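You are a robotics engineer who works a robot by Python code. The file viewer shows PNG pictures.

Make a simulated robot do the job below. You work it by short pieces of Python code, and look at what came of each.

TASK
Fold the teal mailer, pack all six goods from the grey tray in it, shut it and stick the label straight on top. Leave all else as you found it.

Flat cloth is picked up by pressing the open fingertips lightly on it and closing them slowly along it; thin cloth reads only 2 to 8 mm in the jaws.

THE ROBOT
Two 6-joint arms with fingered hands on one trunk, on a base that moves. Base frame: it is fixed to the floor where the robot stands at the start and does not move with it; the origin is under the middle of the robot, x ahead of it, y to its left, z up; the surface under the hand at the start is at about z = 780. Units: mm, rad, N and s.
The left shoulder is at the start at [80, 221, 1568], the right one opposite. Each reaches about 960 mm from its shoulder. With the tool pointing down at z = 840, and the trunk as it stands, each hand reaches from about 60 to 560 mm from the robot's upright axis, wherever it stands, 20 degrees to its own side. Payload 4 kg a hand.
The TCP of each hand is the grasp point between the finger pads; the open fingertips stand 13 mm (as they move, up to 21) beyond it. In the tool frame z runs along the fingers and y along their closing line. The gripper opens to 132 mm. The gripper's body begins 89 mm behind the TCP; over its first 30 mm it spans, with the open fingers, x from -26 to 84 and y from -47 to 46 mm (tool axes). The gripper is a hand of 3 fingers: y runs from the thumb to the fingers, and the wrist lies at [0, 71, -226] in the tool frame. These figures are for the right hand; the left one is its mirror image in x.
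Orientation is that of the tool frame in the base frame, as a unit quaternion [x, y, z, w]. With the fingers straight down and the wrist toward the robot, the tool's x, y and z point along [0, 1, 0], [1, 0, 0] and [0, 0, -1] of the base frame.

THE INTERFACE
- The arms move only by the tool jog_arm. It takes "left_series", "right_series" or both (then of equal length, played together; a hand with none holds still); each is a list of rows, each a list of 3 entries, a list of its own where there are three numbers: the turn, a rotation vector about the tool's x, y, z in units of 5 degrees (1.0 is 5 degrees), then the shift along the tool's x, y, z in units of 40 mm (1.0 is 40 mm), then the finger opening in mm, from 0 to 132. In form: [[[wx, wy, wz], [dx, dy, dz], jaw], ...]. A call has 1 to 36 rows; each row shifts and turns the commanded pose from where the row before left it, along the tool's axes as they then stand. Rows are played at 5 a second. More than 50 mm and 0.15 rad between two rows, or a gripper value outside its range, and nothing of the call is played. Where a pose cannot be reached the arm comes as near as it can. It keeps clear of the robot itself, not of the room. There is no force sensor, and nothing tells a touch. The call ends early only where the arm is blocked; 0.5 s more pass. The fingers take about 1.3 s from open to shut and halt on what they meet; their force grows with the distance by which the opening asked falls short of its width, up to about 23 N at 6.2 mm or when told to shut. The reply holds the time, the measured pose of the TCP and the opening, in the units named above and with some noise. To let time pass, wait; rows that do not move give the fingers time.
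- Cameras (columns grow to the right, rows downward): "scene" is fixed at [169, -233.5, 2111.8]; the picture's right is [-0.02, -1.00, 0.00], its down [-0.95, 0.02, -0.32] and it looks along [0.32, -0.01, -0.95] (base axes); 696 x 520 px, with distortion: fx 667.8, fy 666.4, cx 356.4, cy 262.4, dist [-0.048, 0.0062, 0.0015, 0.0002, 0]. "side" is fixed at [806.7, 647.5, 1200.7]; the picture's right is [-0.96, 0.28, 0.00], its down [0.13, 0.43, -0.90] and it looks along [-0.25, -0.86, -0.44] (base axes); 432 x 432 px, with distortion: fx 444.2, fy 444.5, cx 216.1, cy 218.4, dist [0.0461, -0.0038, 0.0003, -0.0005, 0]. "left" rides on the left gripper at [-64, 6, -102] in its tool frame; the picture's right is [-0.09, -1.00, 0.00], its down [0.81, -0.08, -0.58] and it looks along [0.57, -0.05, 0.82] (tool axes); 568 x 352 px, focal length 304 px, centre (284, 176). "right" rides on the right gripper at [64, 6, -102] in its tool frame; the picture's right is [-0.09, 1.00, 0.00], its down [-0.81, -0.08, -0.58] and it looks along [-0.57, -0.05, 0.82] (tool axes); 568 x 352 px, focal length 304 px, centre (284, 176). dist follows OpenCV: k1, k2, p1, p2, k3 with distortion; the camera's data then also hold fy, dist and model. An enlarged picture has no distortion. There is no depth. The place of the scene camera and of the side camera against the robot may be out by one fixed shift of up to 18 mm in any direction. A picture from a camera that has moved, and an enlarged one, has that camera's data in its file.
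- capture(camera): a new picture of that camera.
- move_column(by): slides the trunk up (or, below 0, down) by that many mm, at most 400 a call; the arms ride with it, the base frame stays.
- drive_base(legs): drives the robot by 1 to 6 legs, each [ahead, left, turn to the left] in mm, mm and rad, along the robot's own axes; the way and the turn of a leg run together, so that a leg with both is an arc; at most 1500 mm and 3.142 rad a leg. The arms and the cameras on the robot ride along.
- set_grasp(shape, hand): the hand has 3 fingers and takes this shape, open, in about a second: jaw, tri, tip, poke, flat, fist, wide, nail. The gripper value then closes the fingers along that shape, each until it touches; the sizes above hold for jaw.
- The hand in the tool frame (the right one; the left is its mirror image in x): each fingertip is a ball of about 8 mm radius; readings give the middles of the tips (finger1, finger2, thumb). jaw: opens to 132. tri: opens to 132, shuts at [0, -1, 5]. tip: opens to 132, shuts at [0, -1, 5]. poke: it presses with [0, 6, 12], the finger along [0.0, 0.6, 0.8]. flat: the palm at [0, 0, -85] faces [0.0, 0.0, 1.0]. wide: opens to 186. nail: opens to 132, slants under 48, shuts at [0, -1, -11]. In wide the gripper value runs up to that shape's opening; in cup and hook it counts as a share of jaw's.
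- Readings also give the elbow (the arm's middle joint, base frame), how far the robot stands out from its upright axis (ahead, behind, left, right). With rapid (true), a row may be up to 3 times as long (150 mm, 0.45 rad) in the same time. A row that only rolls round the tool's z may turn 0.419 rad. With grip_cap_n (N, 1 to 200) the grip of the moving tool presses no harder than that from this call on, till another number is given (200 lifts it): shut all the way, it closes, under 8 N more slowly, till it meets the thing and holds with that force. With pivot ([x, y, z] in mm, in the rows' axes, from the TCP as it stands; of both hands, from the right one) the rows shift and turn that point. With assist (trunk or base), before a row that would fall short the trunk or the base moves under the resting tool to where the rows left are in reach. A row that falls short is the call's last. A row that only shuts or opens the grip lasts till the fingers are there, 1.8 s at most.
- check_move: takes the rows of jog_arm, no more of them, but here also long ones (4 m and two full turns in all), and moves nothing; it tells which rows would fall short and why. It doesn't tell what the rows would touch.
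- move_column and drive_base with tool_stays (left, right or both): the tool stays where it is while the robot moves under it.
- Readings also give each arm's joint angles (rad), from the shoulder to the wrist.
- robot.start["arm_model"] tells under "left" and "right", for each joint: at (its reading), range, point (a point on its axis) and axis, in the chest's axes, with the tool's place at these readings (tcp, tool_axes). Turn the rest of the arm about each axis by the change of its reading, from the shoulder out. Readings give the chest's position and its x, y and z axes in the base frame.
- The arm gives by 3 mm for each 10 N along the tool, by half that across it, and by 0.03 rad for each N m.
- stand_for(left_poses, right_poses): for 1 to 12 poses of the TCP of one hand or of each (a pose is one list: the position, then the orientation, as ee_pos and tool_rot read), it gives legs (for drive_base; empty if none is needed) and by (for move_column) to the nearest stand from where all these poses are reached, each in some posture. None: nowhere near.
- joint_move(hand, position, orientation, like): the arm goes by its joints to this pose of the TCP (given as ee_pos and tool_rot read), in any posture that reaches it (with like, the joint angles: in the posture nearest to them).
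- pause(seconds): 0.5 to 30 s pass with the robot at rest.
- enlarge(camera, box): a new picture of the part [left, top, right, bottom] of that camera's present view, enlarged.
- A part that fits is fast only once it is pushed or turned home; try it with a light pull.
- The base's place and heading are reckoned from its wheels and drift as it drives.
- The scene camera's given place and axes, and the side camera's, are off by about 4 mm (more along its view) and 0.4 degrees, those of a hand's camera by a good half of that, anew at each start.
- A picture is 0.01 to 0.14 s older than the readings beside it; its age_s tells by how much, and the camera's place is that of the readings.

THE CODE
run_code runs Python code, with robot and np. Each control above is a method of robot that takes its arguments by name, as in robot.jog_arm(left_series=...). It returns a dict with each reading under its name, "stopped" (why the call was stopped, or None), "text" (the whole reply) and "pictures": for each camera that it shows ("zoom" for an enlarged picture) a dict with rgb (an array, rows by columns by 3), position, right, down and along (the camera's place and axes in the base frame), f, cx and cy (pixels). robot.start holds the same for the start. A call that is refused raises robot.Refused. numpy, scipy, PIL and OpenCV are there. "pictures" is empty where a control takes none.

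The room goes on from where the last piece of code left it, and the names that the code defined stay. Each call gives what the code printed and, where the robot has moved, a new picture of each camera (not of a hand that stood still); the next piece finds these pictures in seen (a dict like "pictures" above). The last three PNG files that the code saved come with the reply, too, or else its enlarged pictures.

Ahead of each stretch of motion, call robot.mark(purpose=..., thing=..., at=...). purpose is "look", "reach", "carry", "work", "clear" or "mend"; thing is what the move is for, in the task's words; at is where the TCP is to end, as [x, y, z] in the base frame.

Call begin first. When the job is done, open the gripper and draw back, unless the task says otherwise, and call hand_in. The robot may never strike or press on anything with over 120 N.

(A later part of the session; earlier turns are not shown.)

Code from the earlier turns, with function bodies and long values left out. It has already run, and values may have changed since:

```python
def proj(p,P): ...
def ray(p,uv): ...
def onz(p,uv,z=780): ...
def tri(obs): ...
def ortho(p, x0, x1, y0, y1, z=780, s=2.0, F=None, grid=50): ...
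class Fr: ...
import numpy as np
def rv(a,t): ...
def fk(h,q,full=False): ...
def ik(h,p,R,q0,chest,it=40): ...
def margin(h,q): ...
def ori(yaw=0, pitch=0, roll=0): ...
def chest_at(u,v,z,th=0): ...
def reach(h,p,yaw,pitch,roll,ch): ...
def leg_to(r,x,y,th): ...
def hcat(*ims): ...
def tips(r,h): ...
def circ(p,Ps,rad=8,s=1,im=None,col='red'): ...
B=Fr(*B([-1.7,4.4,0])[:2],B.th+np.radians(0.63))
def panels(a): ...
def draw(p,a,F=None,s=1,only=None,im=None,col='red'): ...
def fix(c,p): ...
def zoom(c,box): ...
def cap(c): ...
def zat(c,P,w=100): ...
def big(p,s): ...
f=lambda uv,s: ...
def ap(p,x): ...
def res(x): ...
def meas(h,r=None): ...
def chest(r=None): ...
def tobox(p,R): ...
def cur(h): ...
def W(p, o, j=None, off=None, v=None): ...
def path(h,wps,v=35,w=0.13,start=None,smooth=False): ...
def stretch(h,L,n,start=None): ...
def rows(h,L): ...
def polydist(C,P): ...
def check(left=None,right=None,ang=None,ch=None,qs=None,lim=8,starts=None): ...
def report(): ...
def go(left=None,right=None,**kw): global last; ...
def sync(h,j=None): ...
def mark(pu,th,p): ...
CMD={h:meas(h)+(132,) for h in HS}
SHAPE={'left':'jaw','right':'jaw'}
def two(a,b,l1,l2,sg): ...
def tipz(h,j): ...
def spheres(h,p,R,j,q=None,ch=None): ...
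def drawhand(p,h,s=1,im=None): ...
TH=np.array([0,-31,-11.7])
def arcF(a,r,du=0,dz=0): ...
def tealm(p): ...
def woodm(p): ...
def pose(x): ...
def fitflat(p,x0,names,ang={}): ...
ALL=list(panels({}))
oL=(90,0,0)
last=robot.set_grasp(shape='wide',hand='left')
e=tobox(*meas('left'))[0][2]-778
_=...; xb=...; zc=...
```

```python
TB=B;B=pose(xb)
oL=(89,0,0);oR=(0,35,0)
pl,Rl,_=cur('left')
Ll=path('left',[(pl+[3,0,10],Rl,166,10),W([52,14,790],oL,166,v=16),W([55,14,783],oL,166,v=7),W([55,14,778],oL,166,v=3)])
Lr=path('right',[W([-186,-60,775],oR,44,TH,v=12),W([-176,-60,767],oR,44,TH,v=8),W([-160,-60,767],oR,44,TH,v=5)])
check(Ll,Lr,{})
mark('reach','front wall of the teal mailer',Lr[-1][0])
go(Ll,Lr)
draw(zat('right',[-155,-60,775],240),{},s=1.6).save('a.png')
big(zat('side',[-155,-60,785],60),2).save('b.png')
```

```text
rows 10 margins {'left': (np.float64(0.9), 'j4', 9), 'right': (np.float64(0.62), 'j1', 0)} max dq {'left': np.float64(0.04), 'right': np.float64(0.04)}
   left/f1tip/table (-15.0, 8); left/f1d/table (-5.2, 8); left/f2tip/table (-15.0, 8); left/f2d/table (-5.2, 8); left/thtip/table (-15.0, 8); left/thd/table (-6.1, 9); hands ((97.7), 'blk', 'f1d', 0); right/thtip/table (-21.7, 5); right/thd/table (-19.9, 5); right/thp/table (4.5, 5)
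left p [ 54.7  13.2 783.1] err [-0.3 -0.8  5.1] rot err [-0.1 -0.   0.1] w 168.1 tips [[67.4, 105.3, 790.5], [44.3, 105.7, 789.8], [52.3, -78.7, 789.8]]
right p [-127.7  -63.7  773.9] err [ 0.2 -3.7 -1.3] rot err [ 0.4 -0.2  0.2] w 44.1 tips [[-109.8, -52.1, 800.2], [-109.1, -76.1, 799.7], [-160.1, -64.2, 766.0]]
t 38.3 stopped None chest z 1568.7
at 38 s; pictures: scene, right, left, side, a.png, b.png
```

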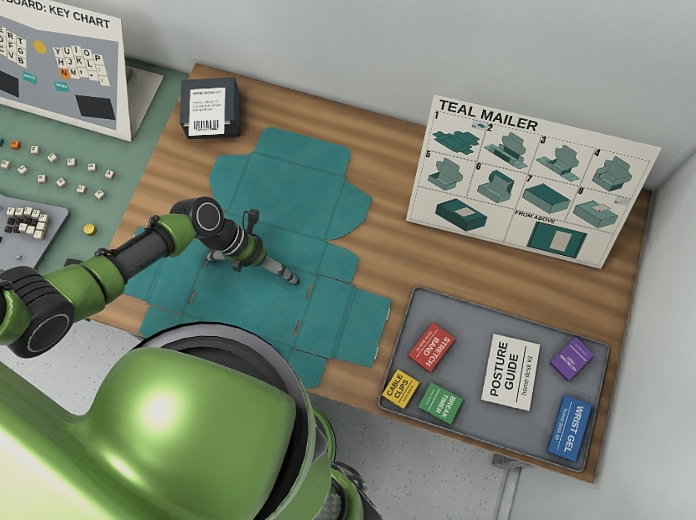

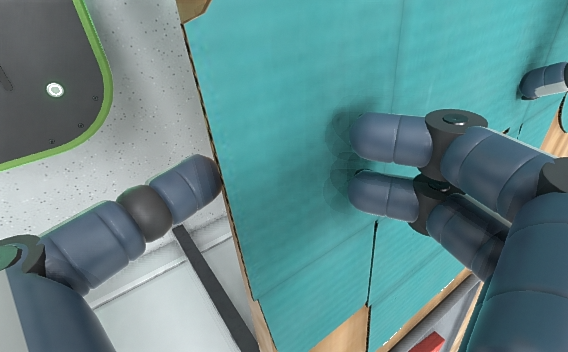

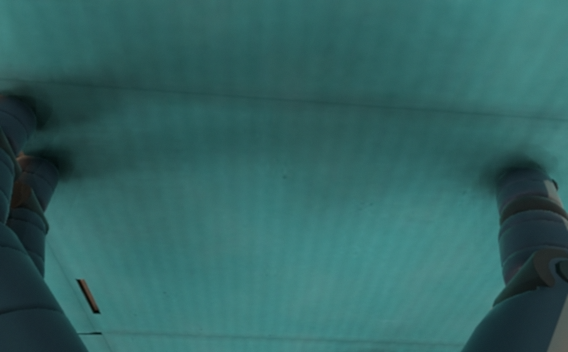

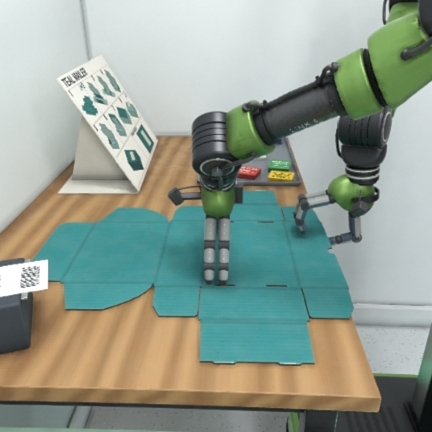

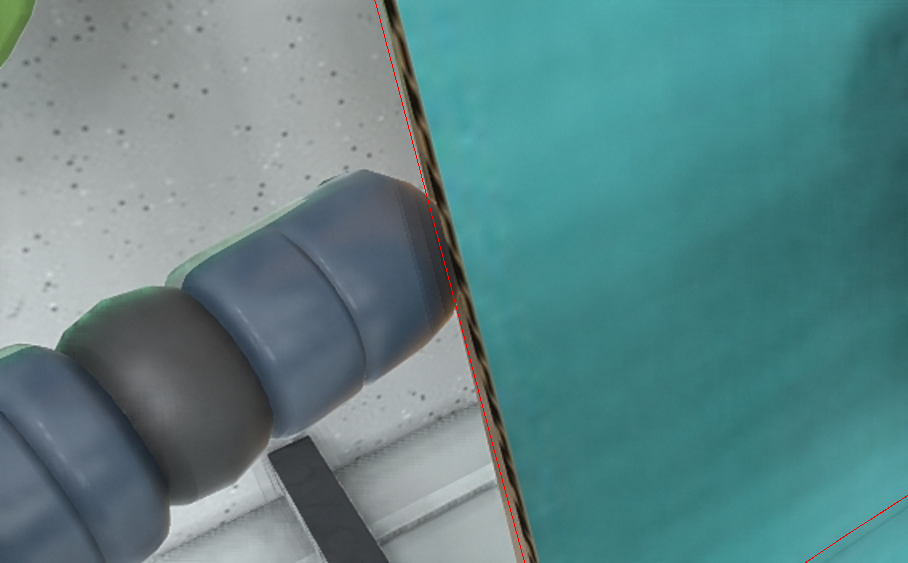

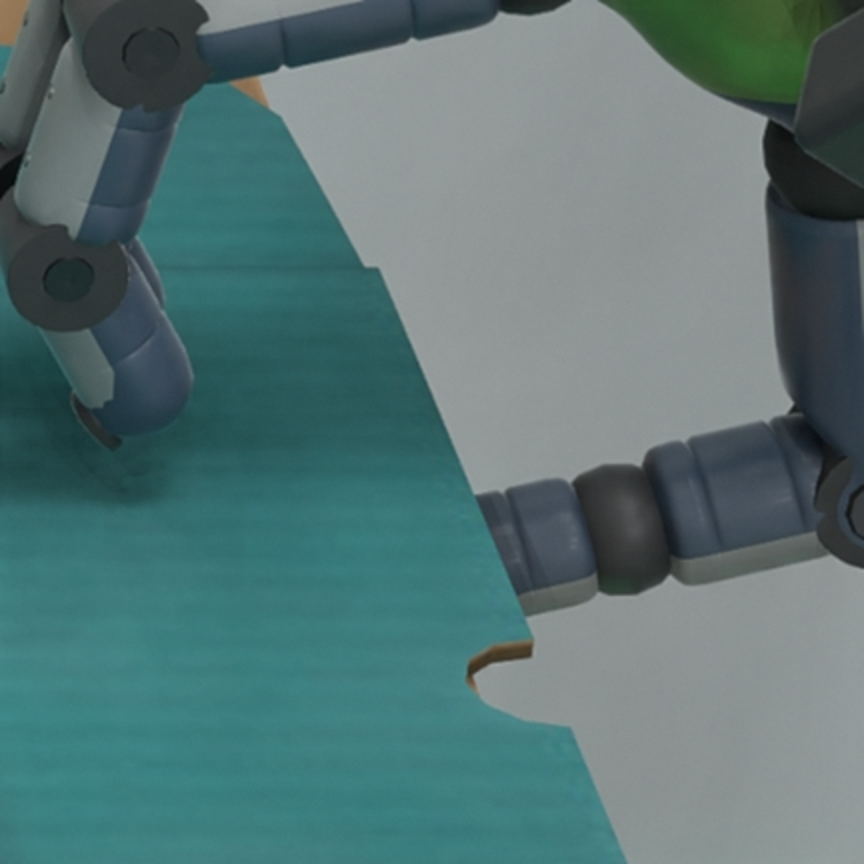

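```python
def tipz(h,j):
    s=SHAPE[h]
    if s=='nail': return np.interp(j,[48,80],[-11,5])
    if s=='wide': return np.interp(j,[130,186],[5,-12])
    return 5
def aF(a,r=66,v=-60,n=10):
    a=np.radians(a);return [-79.5-r*np.cos(a)-n*np.sin(a),v,781.5+r*np.sin(a)-n*np.cos(a)]
w=[W(p,oR,44,TH,v=6) for p in([-157.8,-60,771],[-157.5,-60,777],[-156.5,-60,783],[-154,-60,789],[-149.5,-60,794])]
w+=[W(aF(a,r),oR,44,TH) for a,r in((26,67),(34,66),(43,66),(52,66),(61,66),(70,66),(79,66),(88,66),(96,66),(102,66),(106,66))]
Lr=path('right',w)
check(None,Lr,None)
mark('work','front wall of the teal mailer',Lr[-1][0])
go(right=Lr)
z=zat('side',[-90,0,820],200);draw(z,{'F':106},s=2.2,only=['F','Fl','Fr','base']).save('a.png')
```

```text
rows 20 margins {'left': (np.float64(0.88), 'j4', 0), 'right': (np.float64(0.61), 'j6', 19)} max dq {'left': np.float64(0.06), 'right': np.float64(0.03)}
   right/thtip/table (-17.7, 0); right/thd/table (-15.9, 0); hands ((39.6), 'palm', 'f1d', 19)
left p [ 62.   12.4 793.3] err [ 7.  -1.6 15.3] rot err [ 0.2 -0.4  1.7] w 166.0 tips [[73.1, 102.6, 799.9], [48.5, 105.1, 800.2], [62.2, -79.7, 799.5]]
right p [-51.2 -66.1 855.1] err [-12.4  -6.1  -0.8] rot err [0.1 0.6 0.6] w 46.3 tips [[-33.1, -54.2, 881.1], [-32.3, -78.2, 880.7], [-86.5, -66.2, 845.8]]
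t 43.0 stopped None chest z 1567.8
at 43 s; pictures: scene, right, left, side, a.png
```

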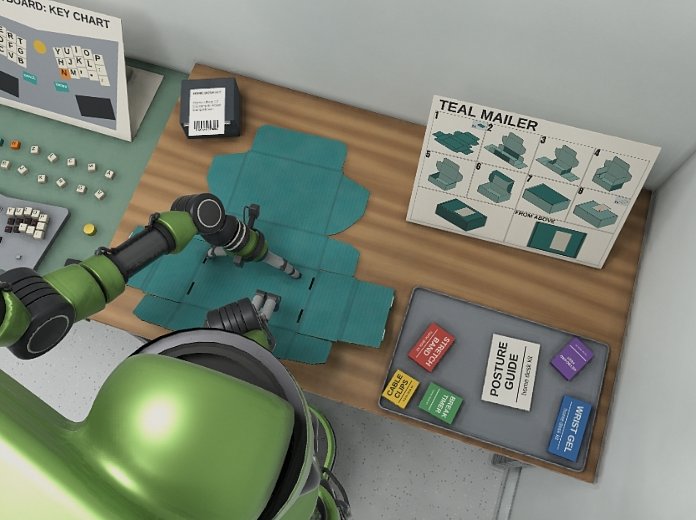

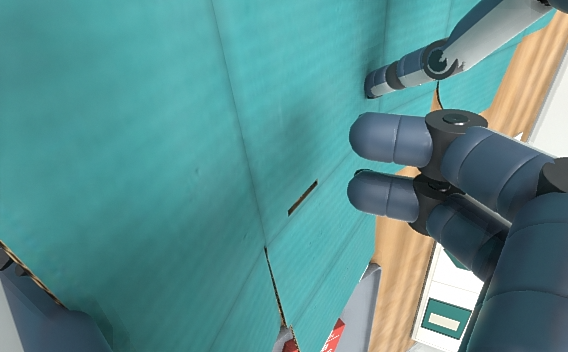

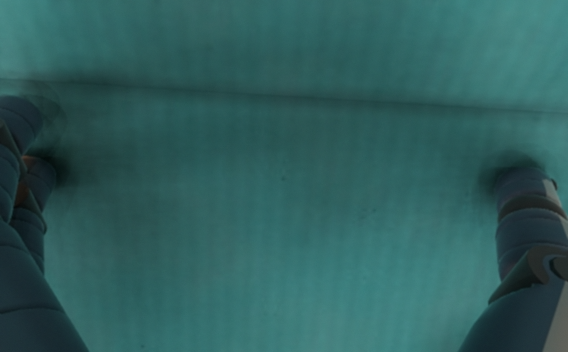

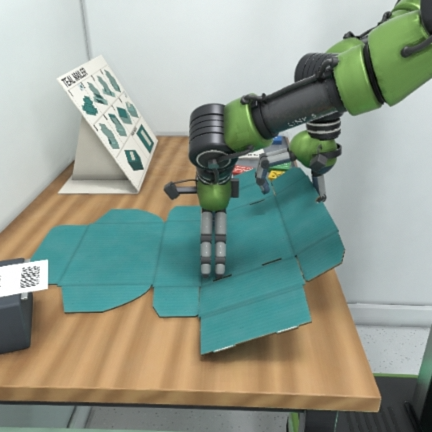

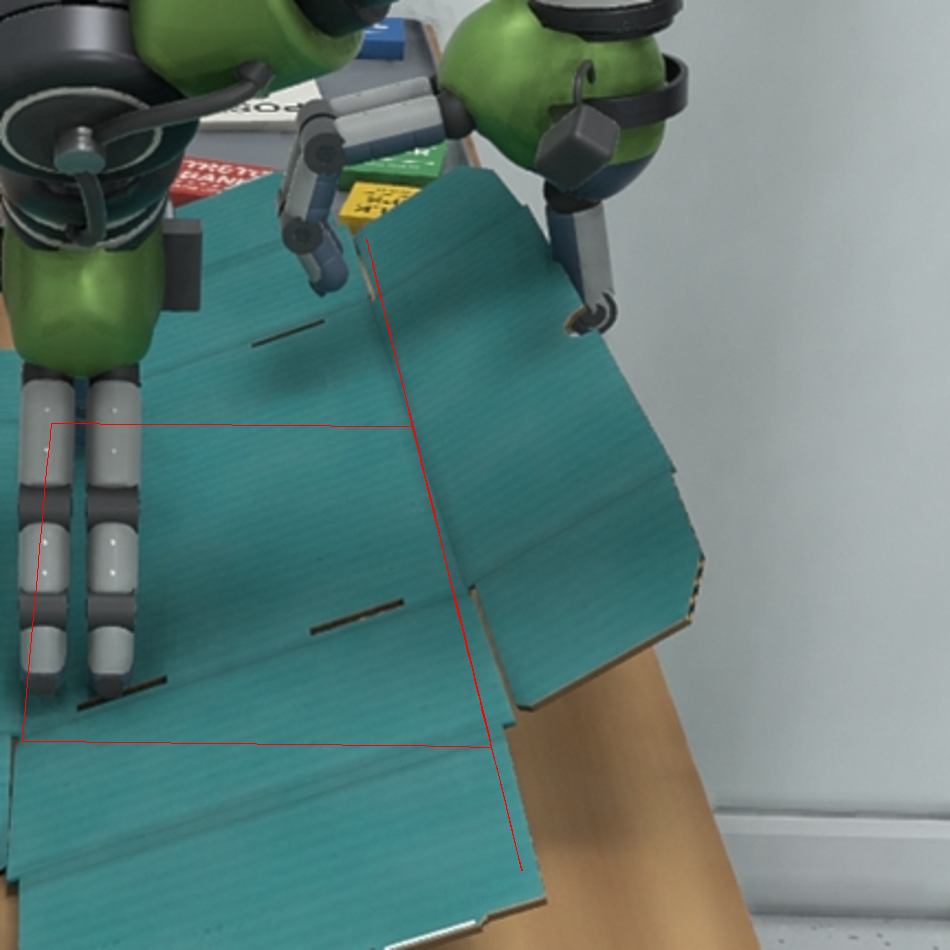

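```python
z=zoom('side',[130,130,390,390]);big(z,2.4).save('a.png')
zc=zoom('scene',[100,100,420,400]);x2,_=fitflat(zc,[8,0,2],['K','Kl','Kr','lid','Dl','Dr','T']);print(x2,_)
draw(zc,{},F=pose(x2),s=1.5).save('b.png')
```

```text
[ 6.6 -3.2  2.3] -0.139026730511943
at 43 s; pictures: a.png, b.png
```

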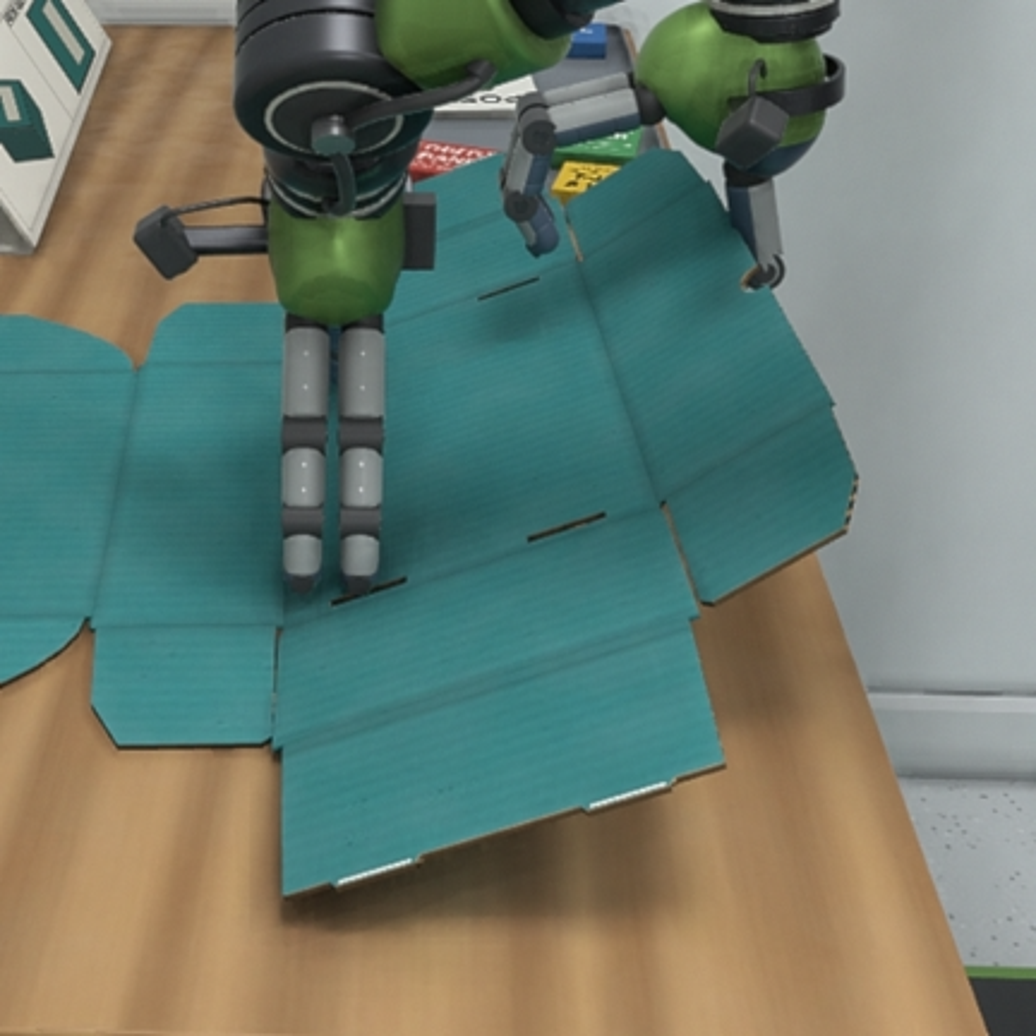

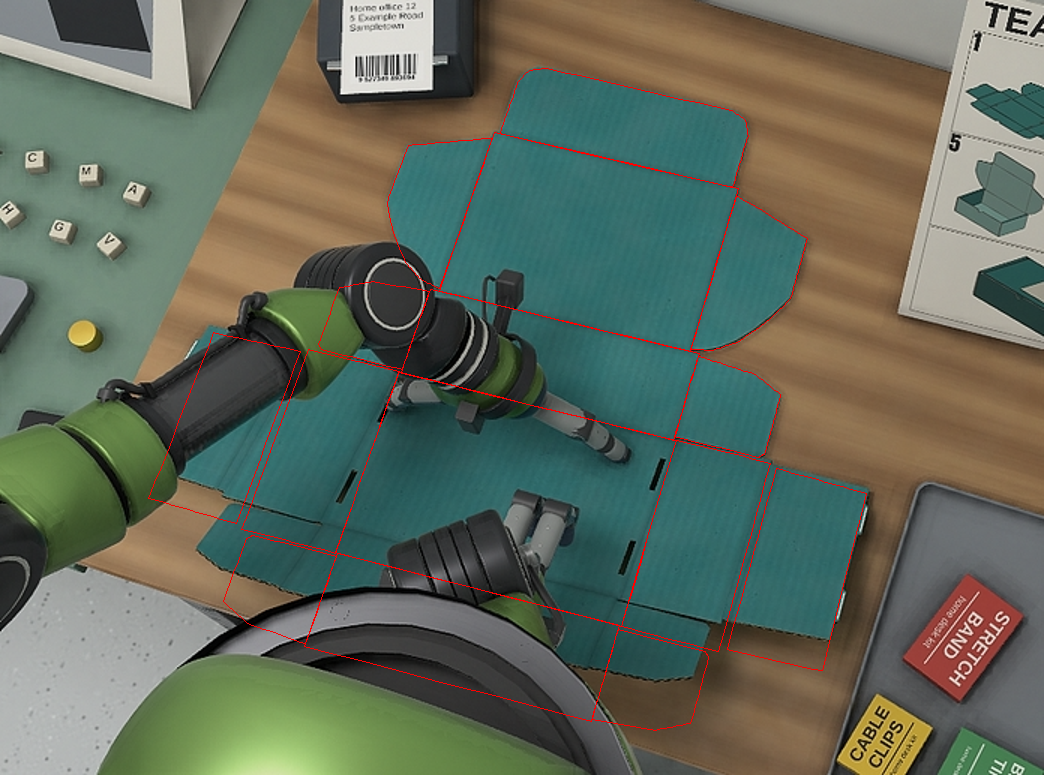

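```python
def onv(p,uv,v,F=None):
    F=F or B;o=F.inv(p['position']);d=F.R.T@ray(p,uv);return o+d*(v-o[1])/d[1]
def onu(p,uv,u,F=None):
    F=F or B;o=F.inv(p['position']);d=F.R.T@ray(p,uv);return o+d*(u-o[0])/d[0]
F2=pose(x2)
for uv,v in(((664,504),118),((833,404),117.5),((724,765),281.5),((283,894),281.5),((278,628),118),((580,260),-118),((711,182),-117.5)):
    print(onv(z,f(uv,2.4),v,F2).round(1))
print(F2.inv(tips(last,'right')),F2.inv(tips(last,'left')))
```

```text
[-71.4 118.  838.7]
[-132.7  117.5  882.2]
[-60.5 281.5 844.6]
[ 76.1 281.5 794.7]
[ 80.8 118.  782. ]
[ -70.1 -118.   840.2]
[-133.2 -117.5  882.3]
[[-41.72059318 -49.39320855 881.05808794]
 [-41.84398196 -73.39972874 880.70914113]
 [-95.58499297 -59.16971623 845.79824772]] [[ 70.69591312 103.04745657 799.87553567]
 [ 46.17880635 106.51996765 800.19669362]
 [ 52.50625884 -78.62185618 799.50501782]]
at 43 s; pictures: none, as the robot has not moved
```

```python
B=F2
p0,R0,_=cur('right');print(p0+R0@TH)
vR=-56
w=[W(p,R0,44,TH,v=9) for p in([-104,vR,845],[-125,vR,836],[-136,vR,818],[-141,vR,797])]
Lr=path('right',w)
mark('mend','front wall of the teal mailer',Lr[-1][0])
go(right=Lr)
z=zoom('side',[0,130,390,400]);big(z,2.4).save('a.png')
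zc=zoom('scene',[100,100,420,400]);x2,_=fitflat(zc,[0,0,0],['K','Kl','Kr','lid','Dl','Dr','T','R','Ri','Li']);print(x2,_)
draw(zc,{'F':22},F=pose(x2),s=1.5).save('b.png')
```

```text
[-79.73758636 -53.64320295 847.69964549]
left p [ 51.1  17.  784.8] err [2.  1.7 6.8] rot err [0.1 0.  0.6] w 164.8 tips [[67.7, 106.4, 791.2], [43.3, 106.8, 789.7], [47.2, -75.5, 791.4]]
right p [-109.   -60.2  803.8] err [-0.1 -2.9 -1.4] rot err [ 0.4 -0.3  0.2] w 44.4 tips [[-90.8, -49.4, 830.1], [-91.1, -73.4, 829.6], [-141.1, -59.0, 795.4]]
t 46.0 stopped None chest z 1567.2
[-1.98  1.61 -1.32] -0.11807146408740275
at 46 s; pictures: scene, right, left, side, a.png, b.png
```

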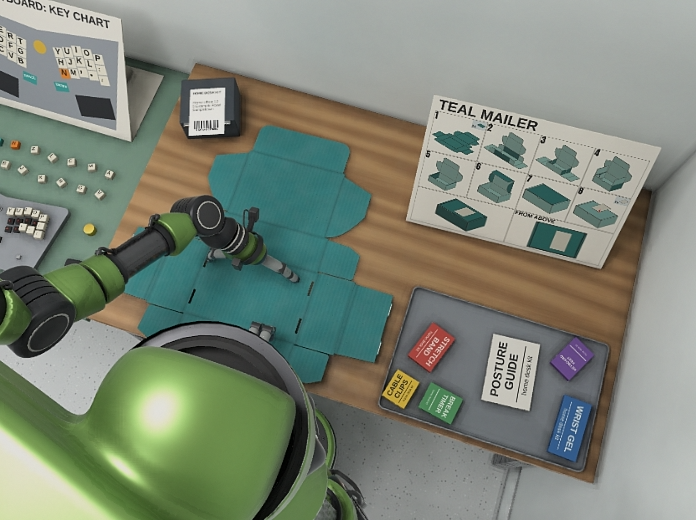

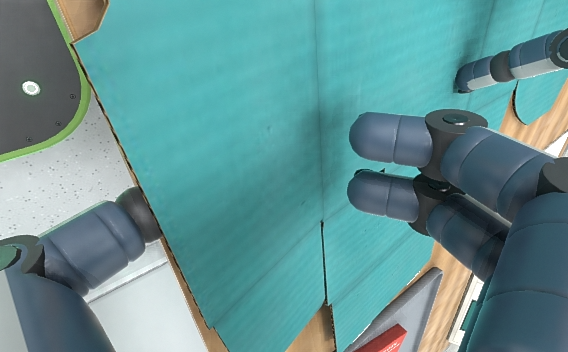

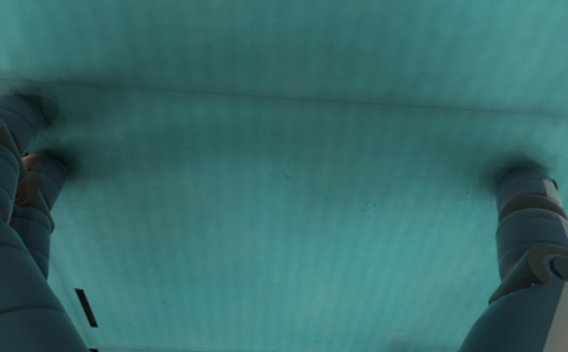

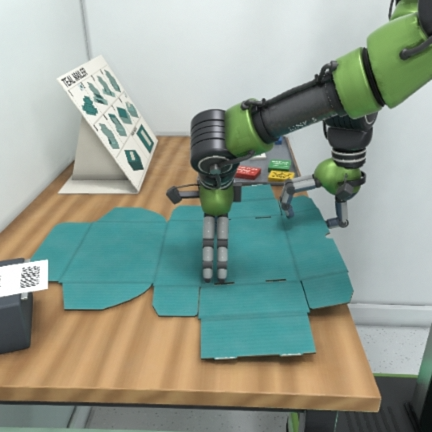

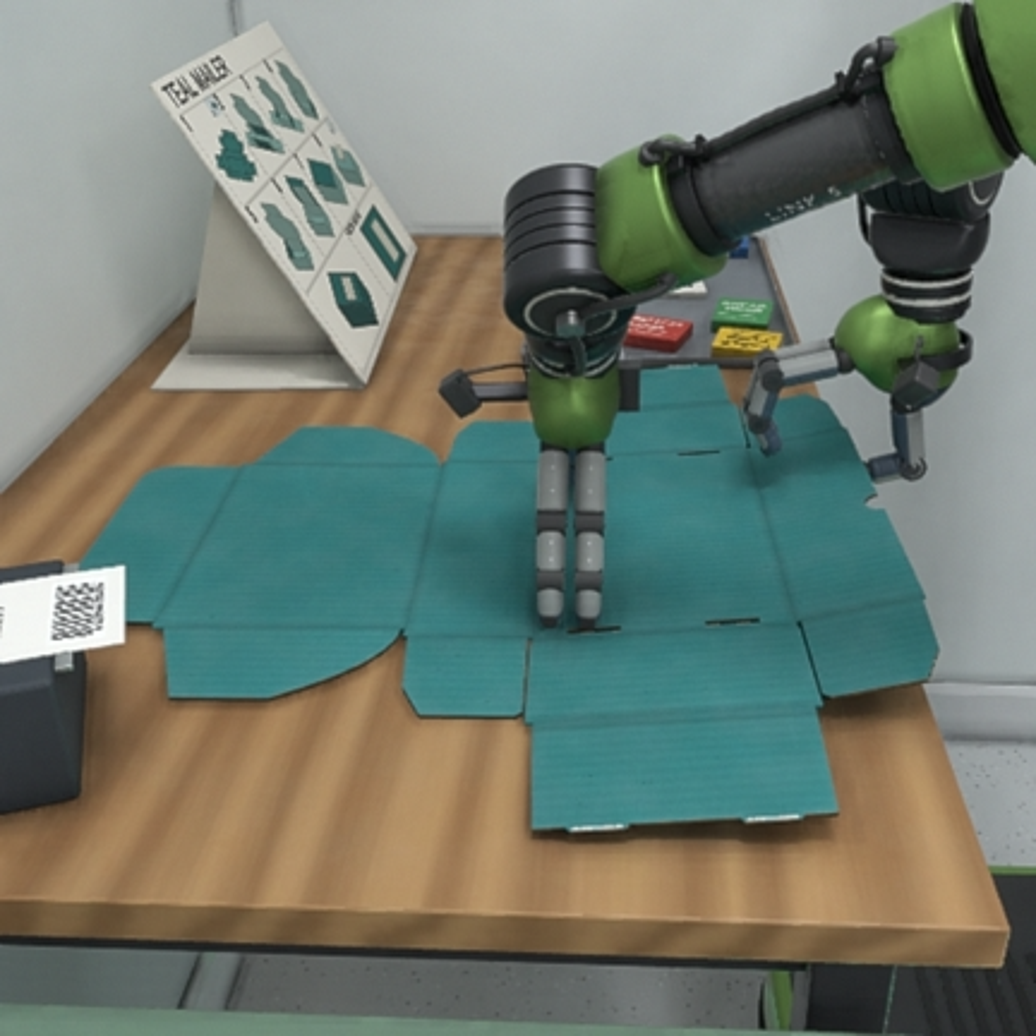

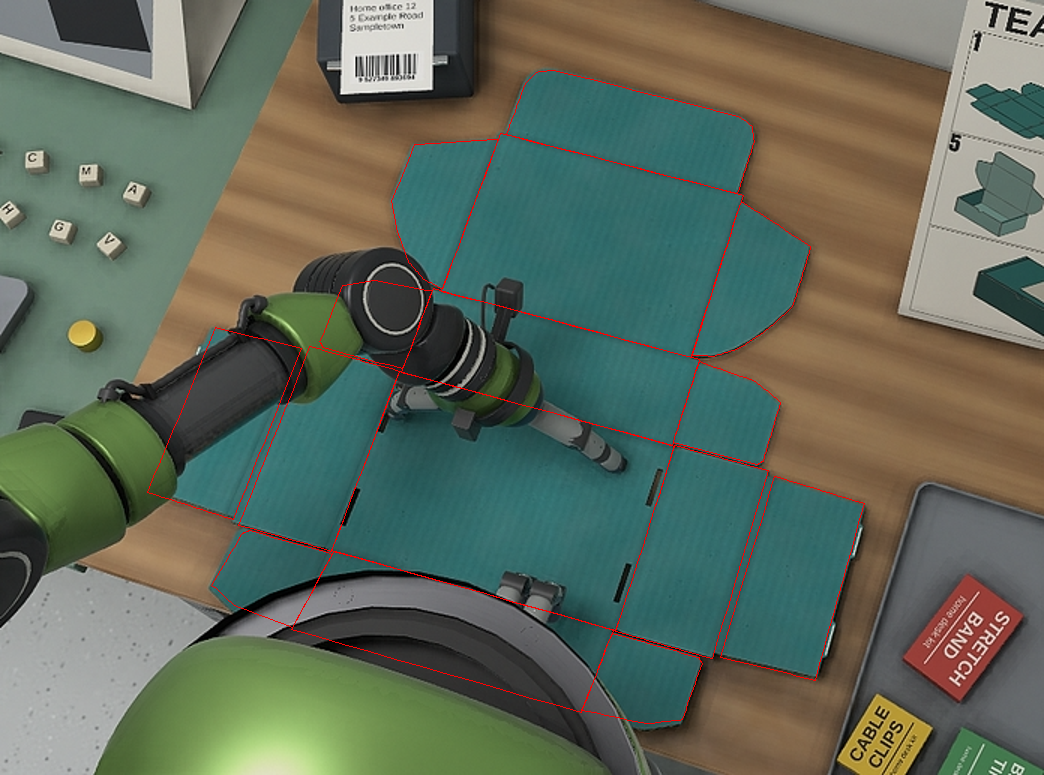

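```python
B=pose(x2);oL=(90,0,0)
pl,Rl,_=cur('left')
Ll=path('left',[(pl+[0,0,22],Rl,160,12),W([20,28,822],oL,90,v=14),W([-15,38,822],oL,40,v=12),W([-15,38,815],oL,40,v=4)])
check(Ll,None,None)
mark('mend','teal mailer',[-15,38,791])
go(Ll);print(last['left_fingertips'])
```

```text
rows 11 margins {'left': (np.float64(0.94), 'j6', 5), 'right': (np.float64(0.78), 'j2', 10)} max dq {'left': np.float64(0.08), 'right': np.float64(0.02)}
   left/f1tip/table (6.0, 0); left/f2tip/table (6.0, 0); left/thtip/table (6.0, 0); hands ((51.9), 'thd', 'f1d', 10)
left p [-16.9  36.6 815.8] err [-1.9 -1.4  0.8] rot err [-0.1  0.2 -0. ] w 40.2 tips [[-4.4, 66.7, 810.6], [-28.3, 62.6, 811.1], [-17.1, 9.1, 812.0]]
right p [-106.1  -64.3  803.5] err [-0.5 -3.  -1.7] rot err [ 0.4 -0.1  0.3] w 43.8 tips [[-88.0, -53.0, 829.7], [-87.7, -77.0, 829.2], [-138.3, -63.9, 795.2]]
t 48.9 stopped None chest z 1567.2
[[-12.5, 30.2, 5.1], [11.4, 26.0, 4.7], [0.2, -27.5, 3.9]]
at 49 s; pictures: scene, left, side
```

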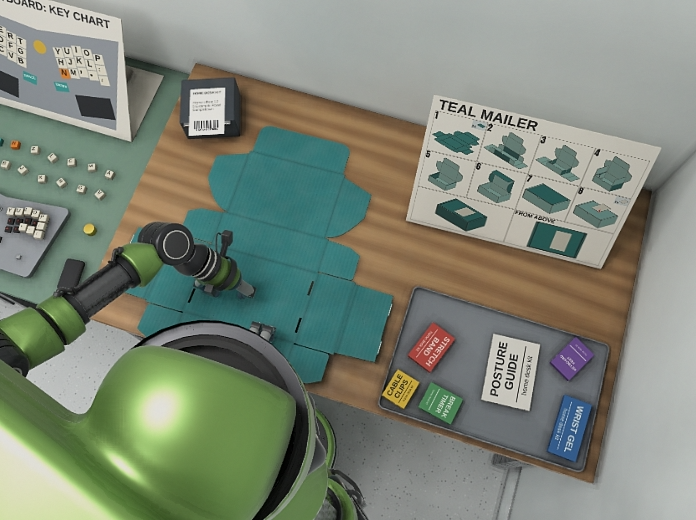

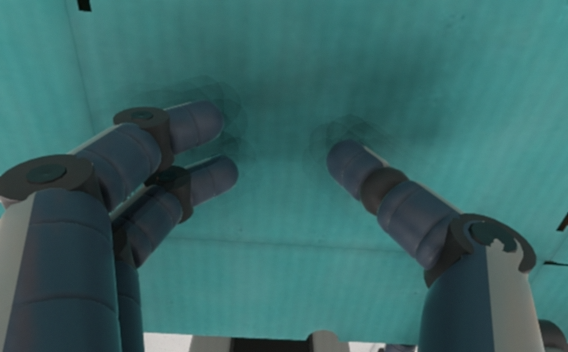

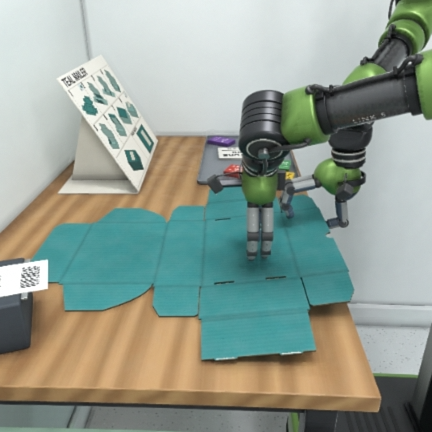

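```python
mark('work','front wall of the teal mailer',W(aF(106),oR,44,TH)[0])
go(path('left',[W([-14,38,800],oL,40,v=8),W([-14,38,790],oL,40,v=4)]))
def err(h): return tobox(*meas(h))[0]-cur(h)[0]
Lr=path('right',[W(aF(a,r),oR,44,TH) for a,r in((26,63),(33,65),(41,66),(49,66),(57,66))])
go(right=Lr)
z=zat('side',[-70,0,820],220);draw(z,{'F':57},s=2.2,only=['F','Fl','Fr','base']).save('a.png')
```

```text
left p [-15.7  37.5 797.1] err [-1.7 -0.5  7.1] rot err [-0.2  0.1 -0. ] w 39.5 tips [[-3.8, 64.9, 792.4], [-28.4, 64.9, 792.2], [-16.0, 10.0, 793.3]]
right p [-105.9  -64.2  802.8] err [-0.4 -2.8 -2.4] rot err [ 0.3 -0.4  0.1] w 46.1 tips [[-88.0, -52.9, 829.1], [-87.7, -76.9, 828.7], [-139.0, -63.9, 792.3]]
t 50.5 stopped None chest z 1568.1
left p [-15.3  37.3 797.1] err [-1.3 -0.7  7.1] rot err [0.  0.  0.1] w 39.7 tips [[-3.4, 64.7, 792.5], [-28.0, 64.6, 792.3], [-14.0, 7.9, 792.8]]
right p [-92.8 -63.4 838.7] err [-1.1 -3.4 -0.9] rot err [ 0.3 -0.2  0.3] w 44.3 tips [[-75.0, -51.7, 865.0], [-74.3, -75.7, 864.5], [-125.1, -62.9, 831.6]]
t 52.2 stopped None chest z 1568.1
at 52 s; pictures: scene, right, left, side, a.png
```

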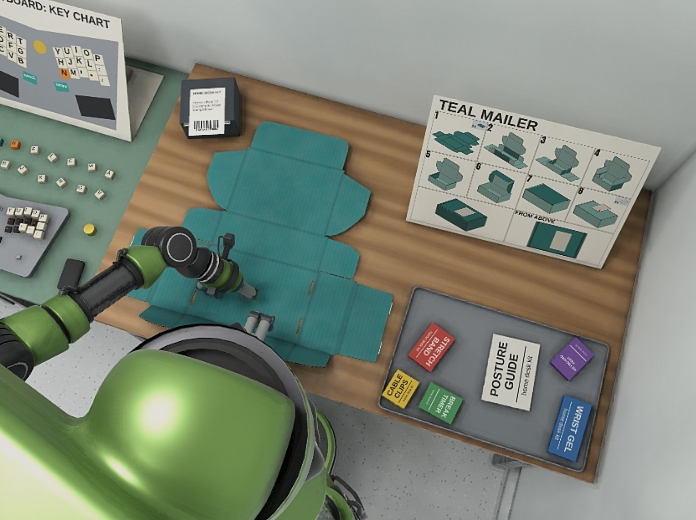

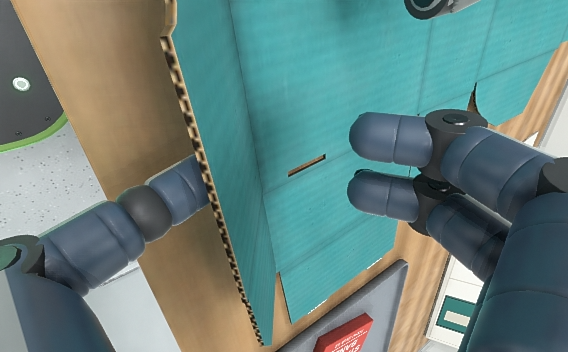

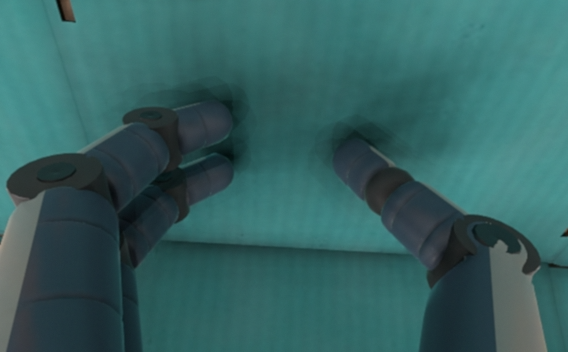

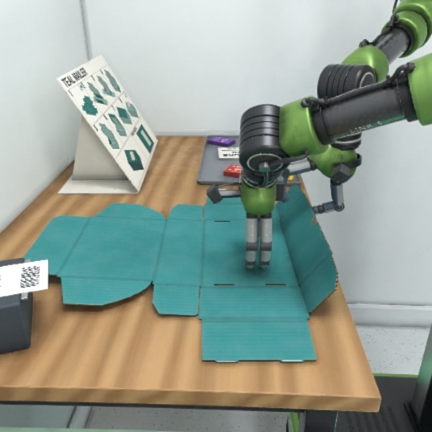

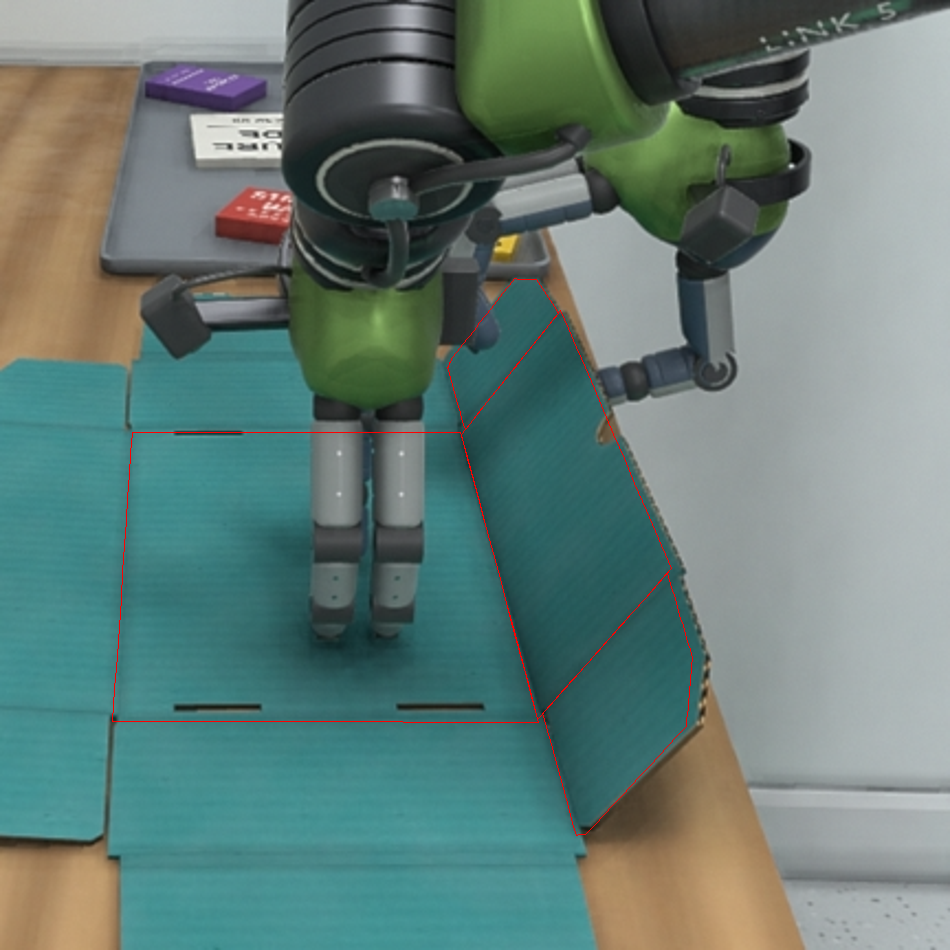

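```python
Lr=path('right',[W(aF(a,66),oR,44,TH) for a in(66,75,84,93,101,107,110)])
check(None,Lr,None)
go(right=Lr)
z=zat('side',[-70,0,820],220);a=draw(z,{'F':108},s=1.8,only=['F','Fl','Fr','base'])
c=draw(cap('right'),{'F':108},s=1.2,only=['F','Fl','Fr','base'])
Lr=path('right',[W(aF(a,66),oR,44,TH) for a in(102,92,82,72)])
go(right=Lr)
z=zat('side',[-70,0,820],220);b=draw(z,{'F':90},s=1.8,only=['F','Fl','Fr','base'])
d=draw(cap('right'),{'F':90},s=1.2,only=['F','Fl','Fr','base'])
hcat(a,b).save('a.png');hcat(c,d).save('b.png')
```

```text
rows 7 margins {'left': (np.float64(1.03), 'j6', 6), 'right': (np.float64(0.61), 'j6', 6)} max dq {'left': np.float64(0.05), 'right': np.float64(0.04)}
   hands ((25.7), 'blk', 'cam', 6)
left p [-13.7  37.9 796.8] err [ 0.3 -0.1  6.8] rot err [0.  0.  0.1] w 40.2 tips [[-1.8, 65.4, 792.2], [-25.4, 65.8, 791.9], [-12.4, 8.5, 792.5]]
right p [-35.7 -63.  855.7] err [-1.5 -3.   0.6] rot err [0.2 0.1 0.2] w 44.0 tips [[-17.8, -51.4, 881.9], [-17.1, -75.4, 881.4], [-66.5, -62.5, 848.6]]
t 54.0 stopped None chest z 1568.1
left p [-13.6  37.4 797. ] err [ 0.4 -0.6  7. ] rot err [-0.3 -0.   0.3] w 40.2 tips [[-1.8, 66.6, 790.8], [-26.4, 66.0, 791.5], [-12.3, 8.0, 792.9]]
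right p [-77.1 -62.7 849.8] err [ 0.2 -2.7  0.4] rot err [ 0.1 -0.1  0.2] w 44.7 tips [[-59.2, -51.0, 876.0], [-58.5, -75.0, 875.6], [-109.9, -62.7, 841.0]]
t 56.5 stopped None chest z 1568.1
at 57 s; pictures: scene, right, side, a.png, b.png
```

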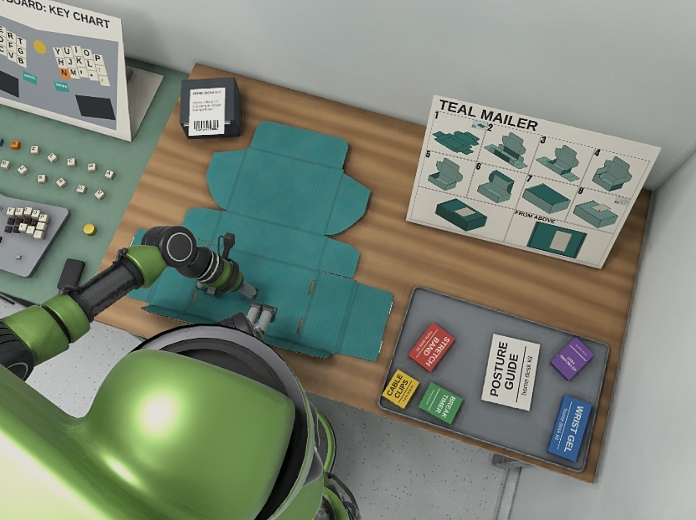

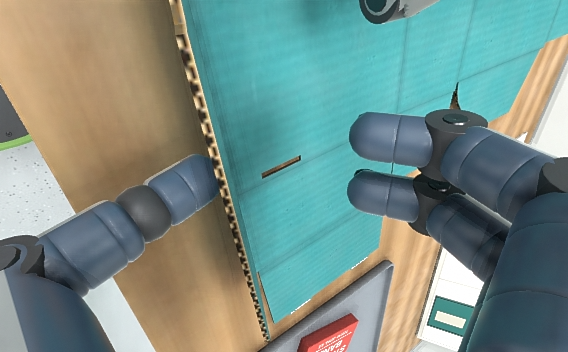

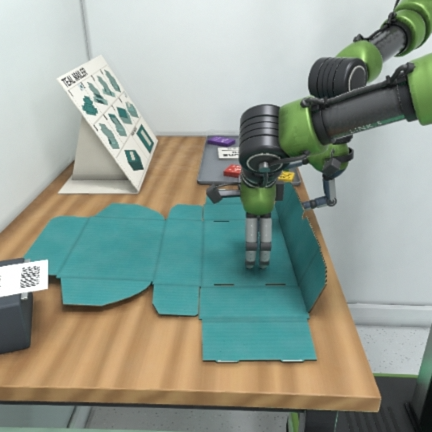

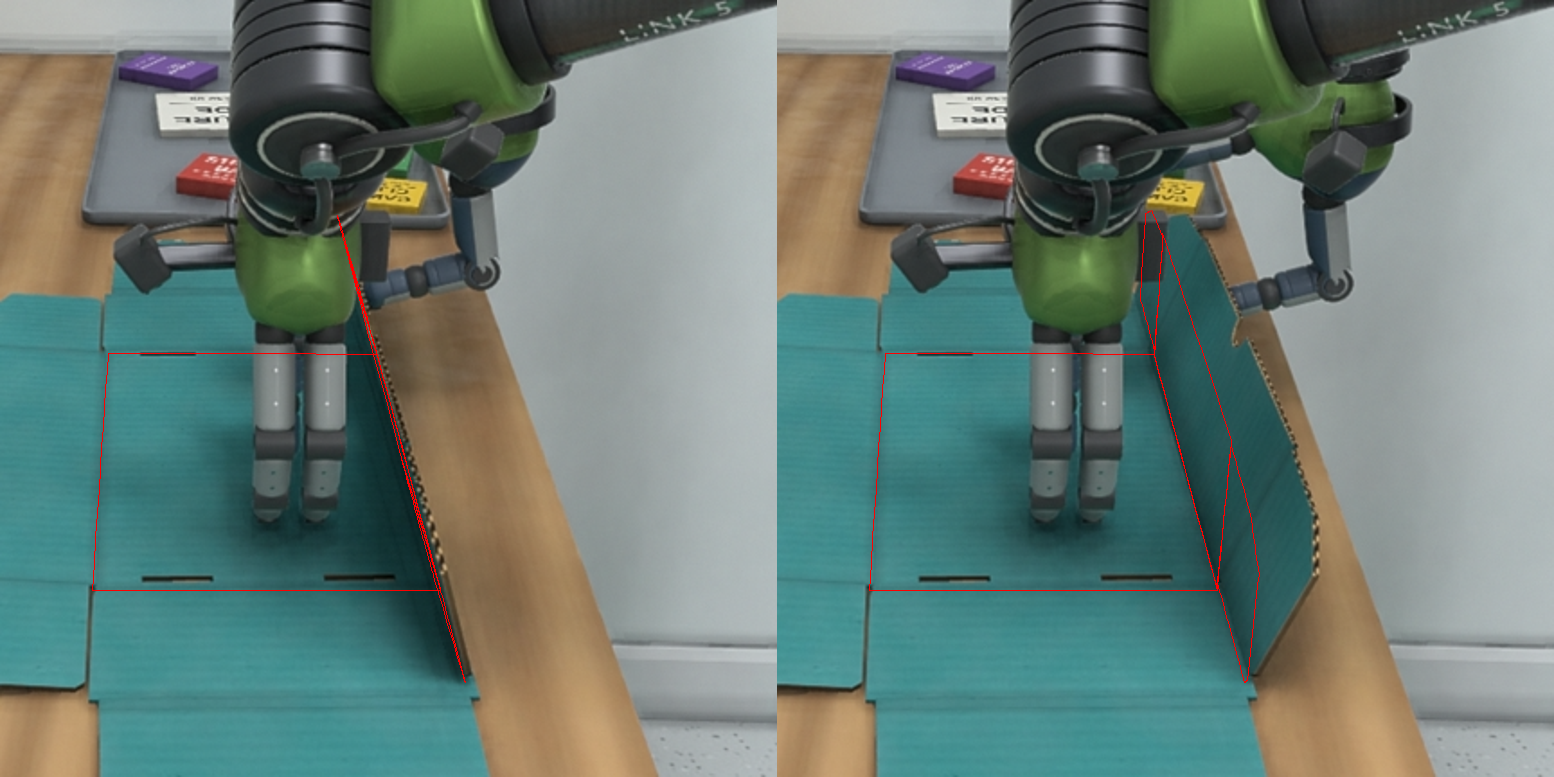

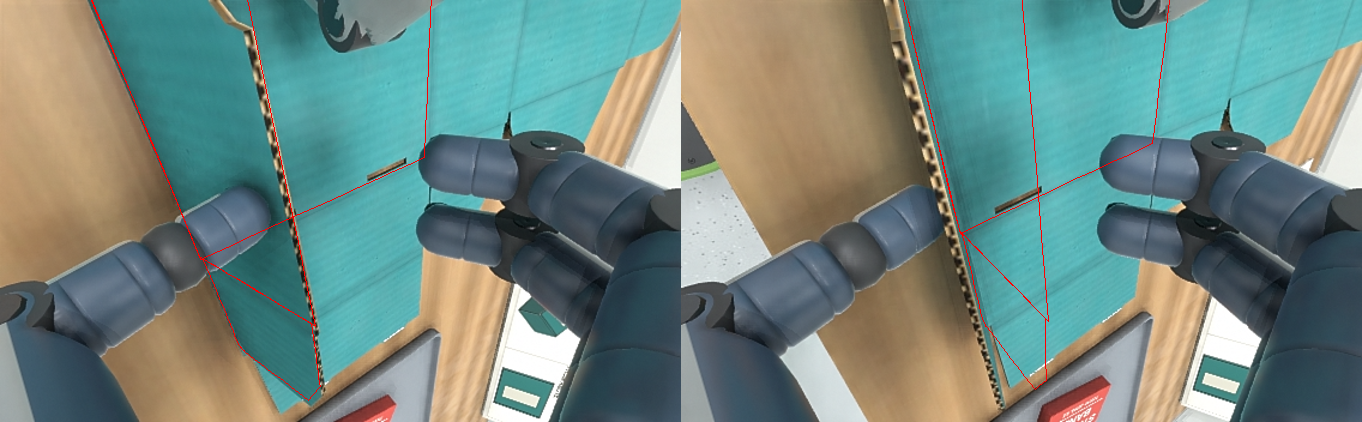

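```python
Lr=path('right',[W(aF(a,66),oR,44,TH) for a in(62,52,42)])
go(right=Lr)
z=zat('side',[-70,0,820],220);b=draw(z,{'F':60},s=2,only=['F','Fl','Fr','base']);draw(z,{'F':40},s=2,only=['F','Fl','Fr'],im=b,col='yellow')
d=draw(cap('right'),{'F':60},s=1.2,only=['F','Fl','Fr','base'])
hcat(b,d).save('a.png')
z=zoom('side',[0,180,210,390]);draw(z,{'K':4},s=2.2).save('b.png')
```

```text
left p [-13.6  37.6 797.1] err [ 0.4 -0.4  7.1] rot err [ 0.  -0.1  0.1] w 39.8 tips [[-1.6, 66.8, 791.1], [-25.9, 65.7, 792.5], [-12.9, 7.0, 793.5]]
right p [-102.4  -63.1  825.2] err [ 0.8 -3.1 -1.2] rot err [ 0.1 -0.1  0.1] w 44.6 tips [[-84.5, -51.5, 851.4], [-83.9, -75.5, 851.0], [-134.5, -63.2, 817.3]]
t 57.8 stopped None chest z 1568.1
at 58 s; pictures: scene, right, side, a.png, b.png
```

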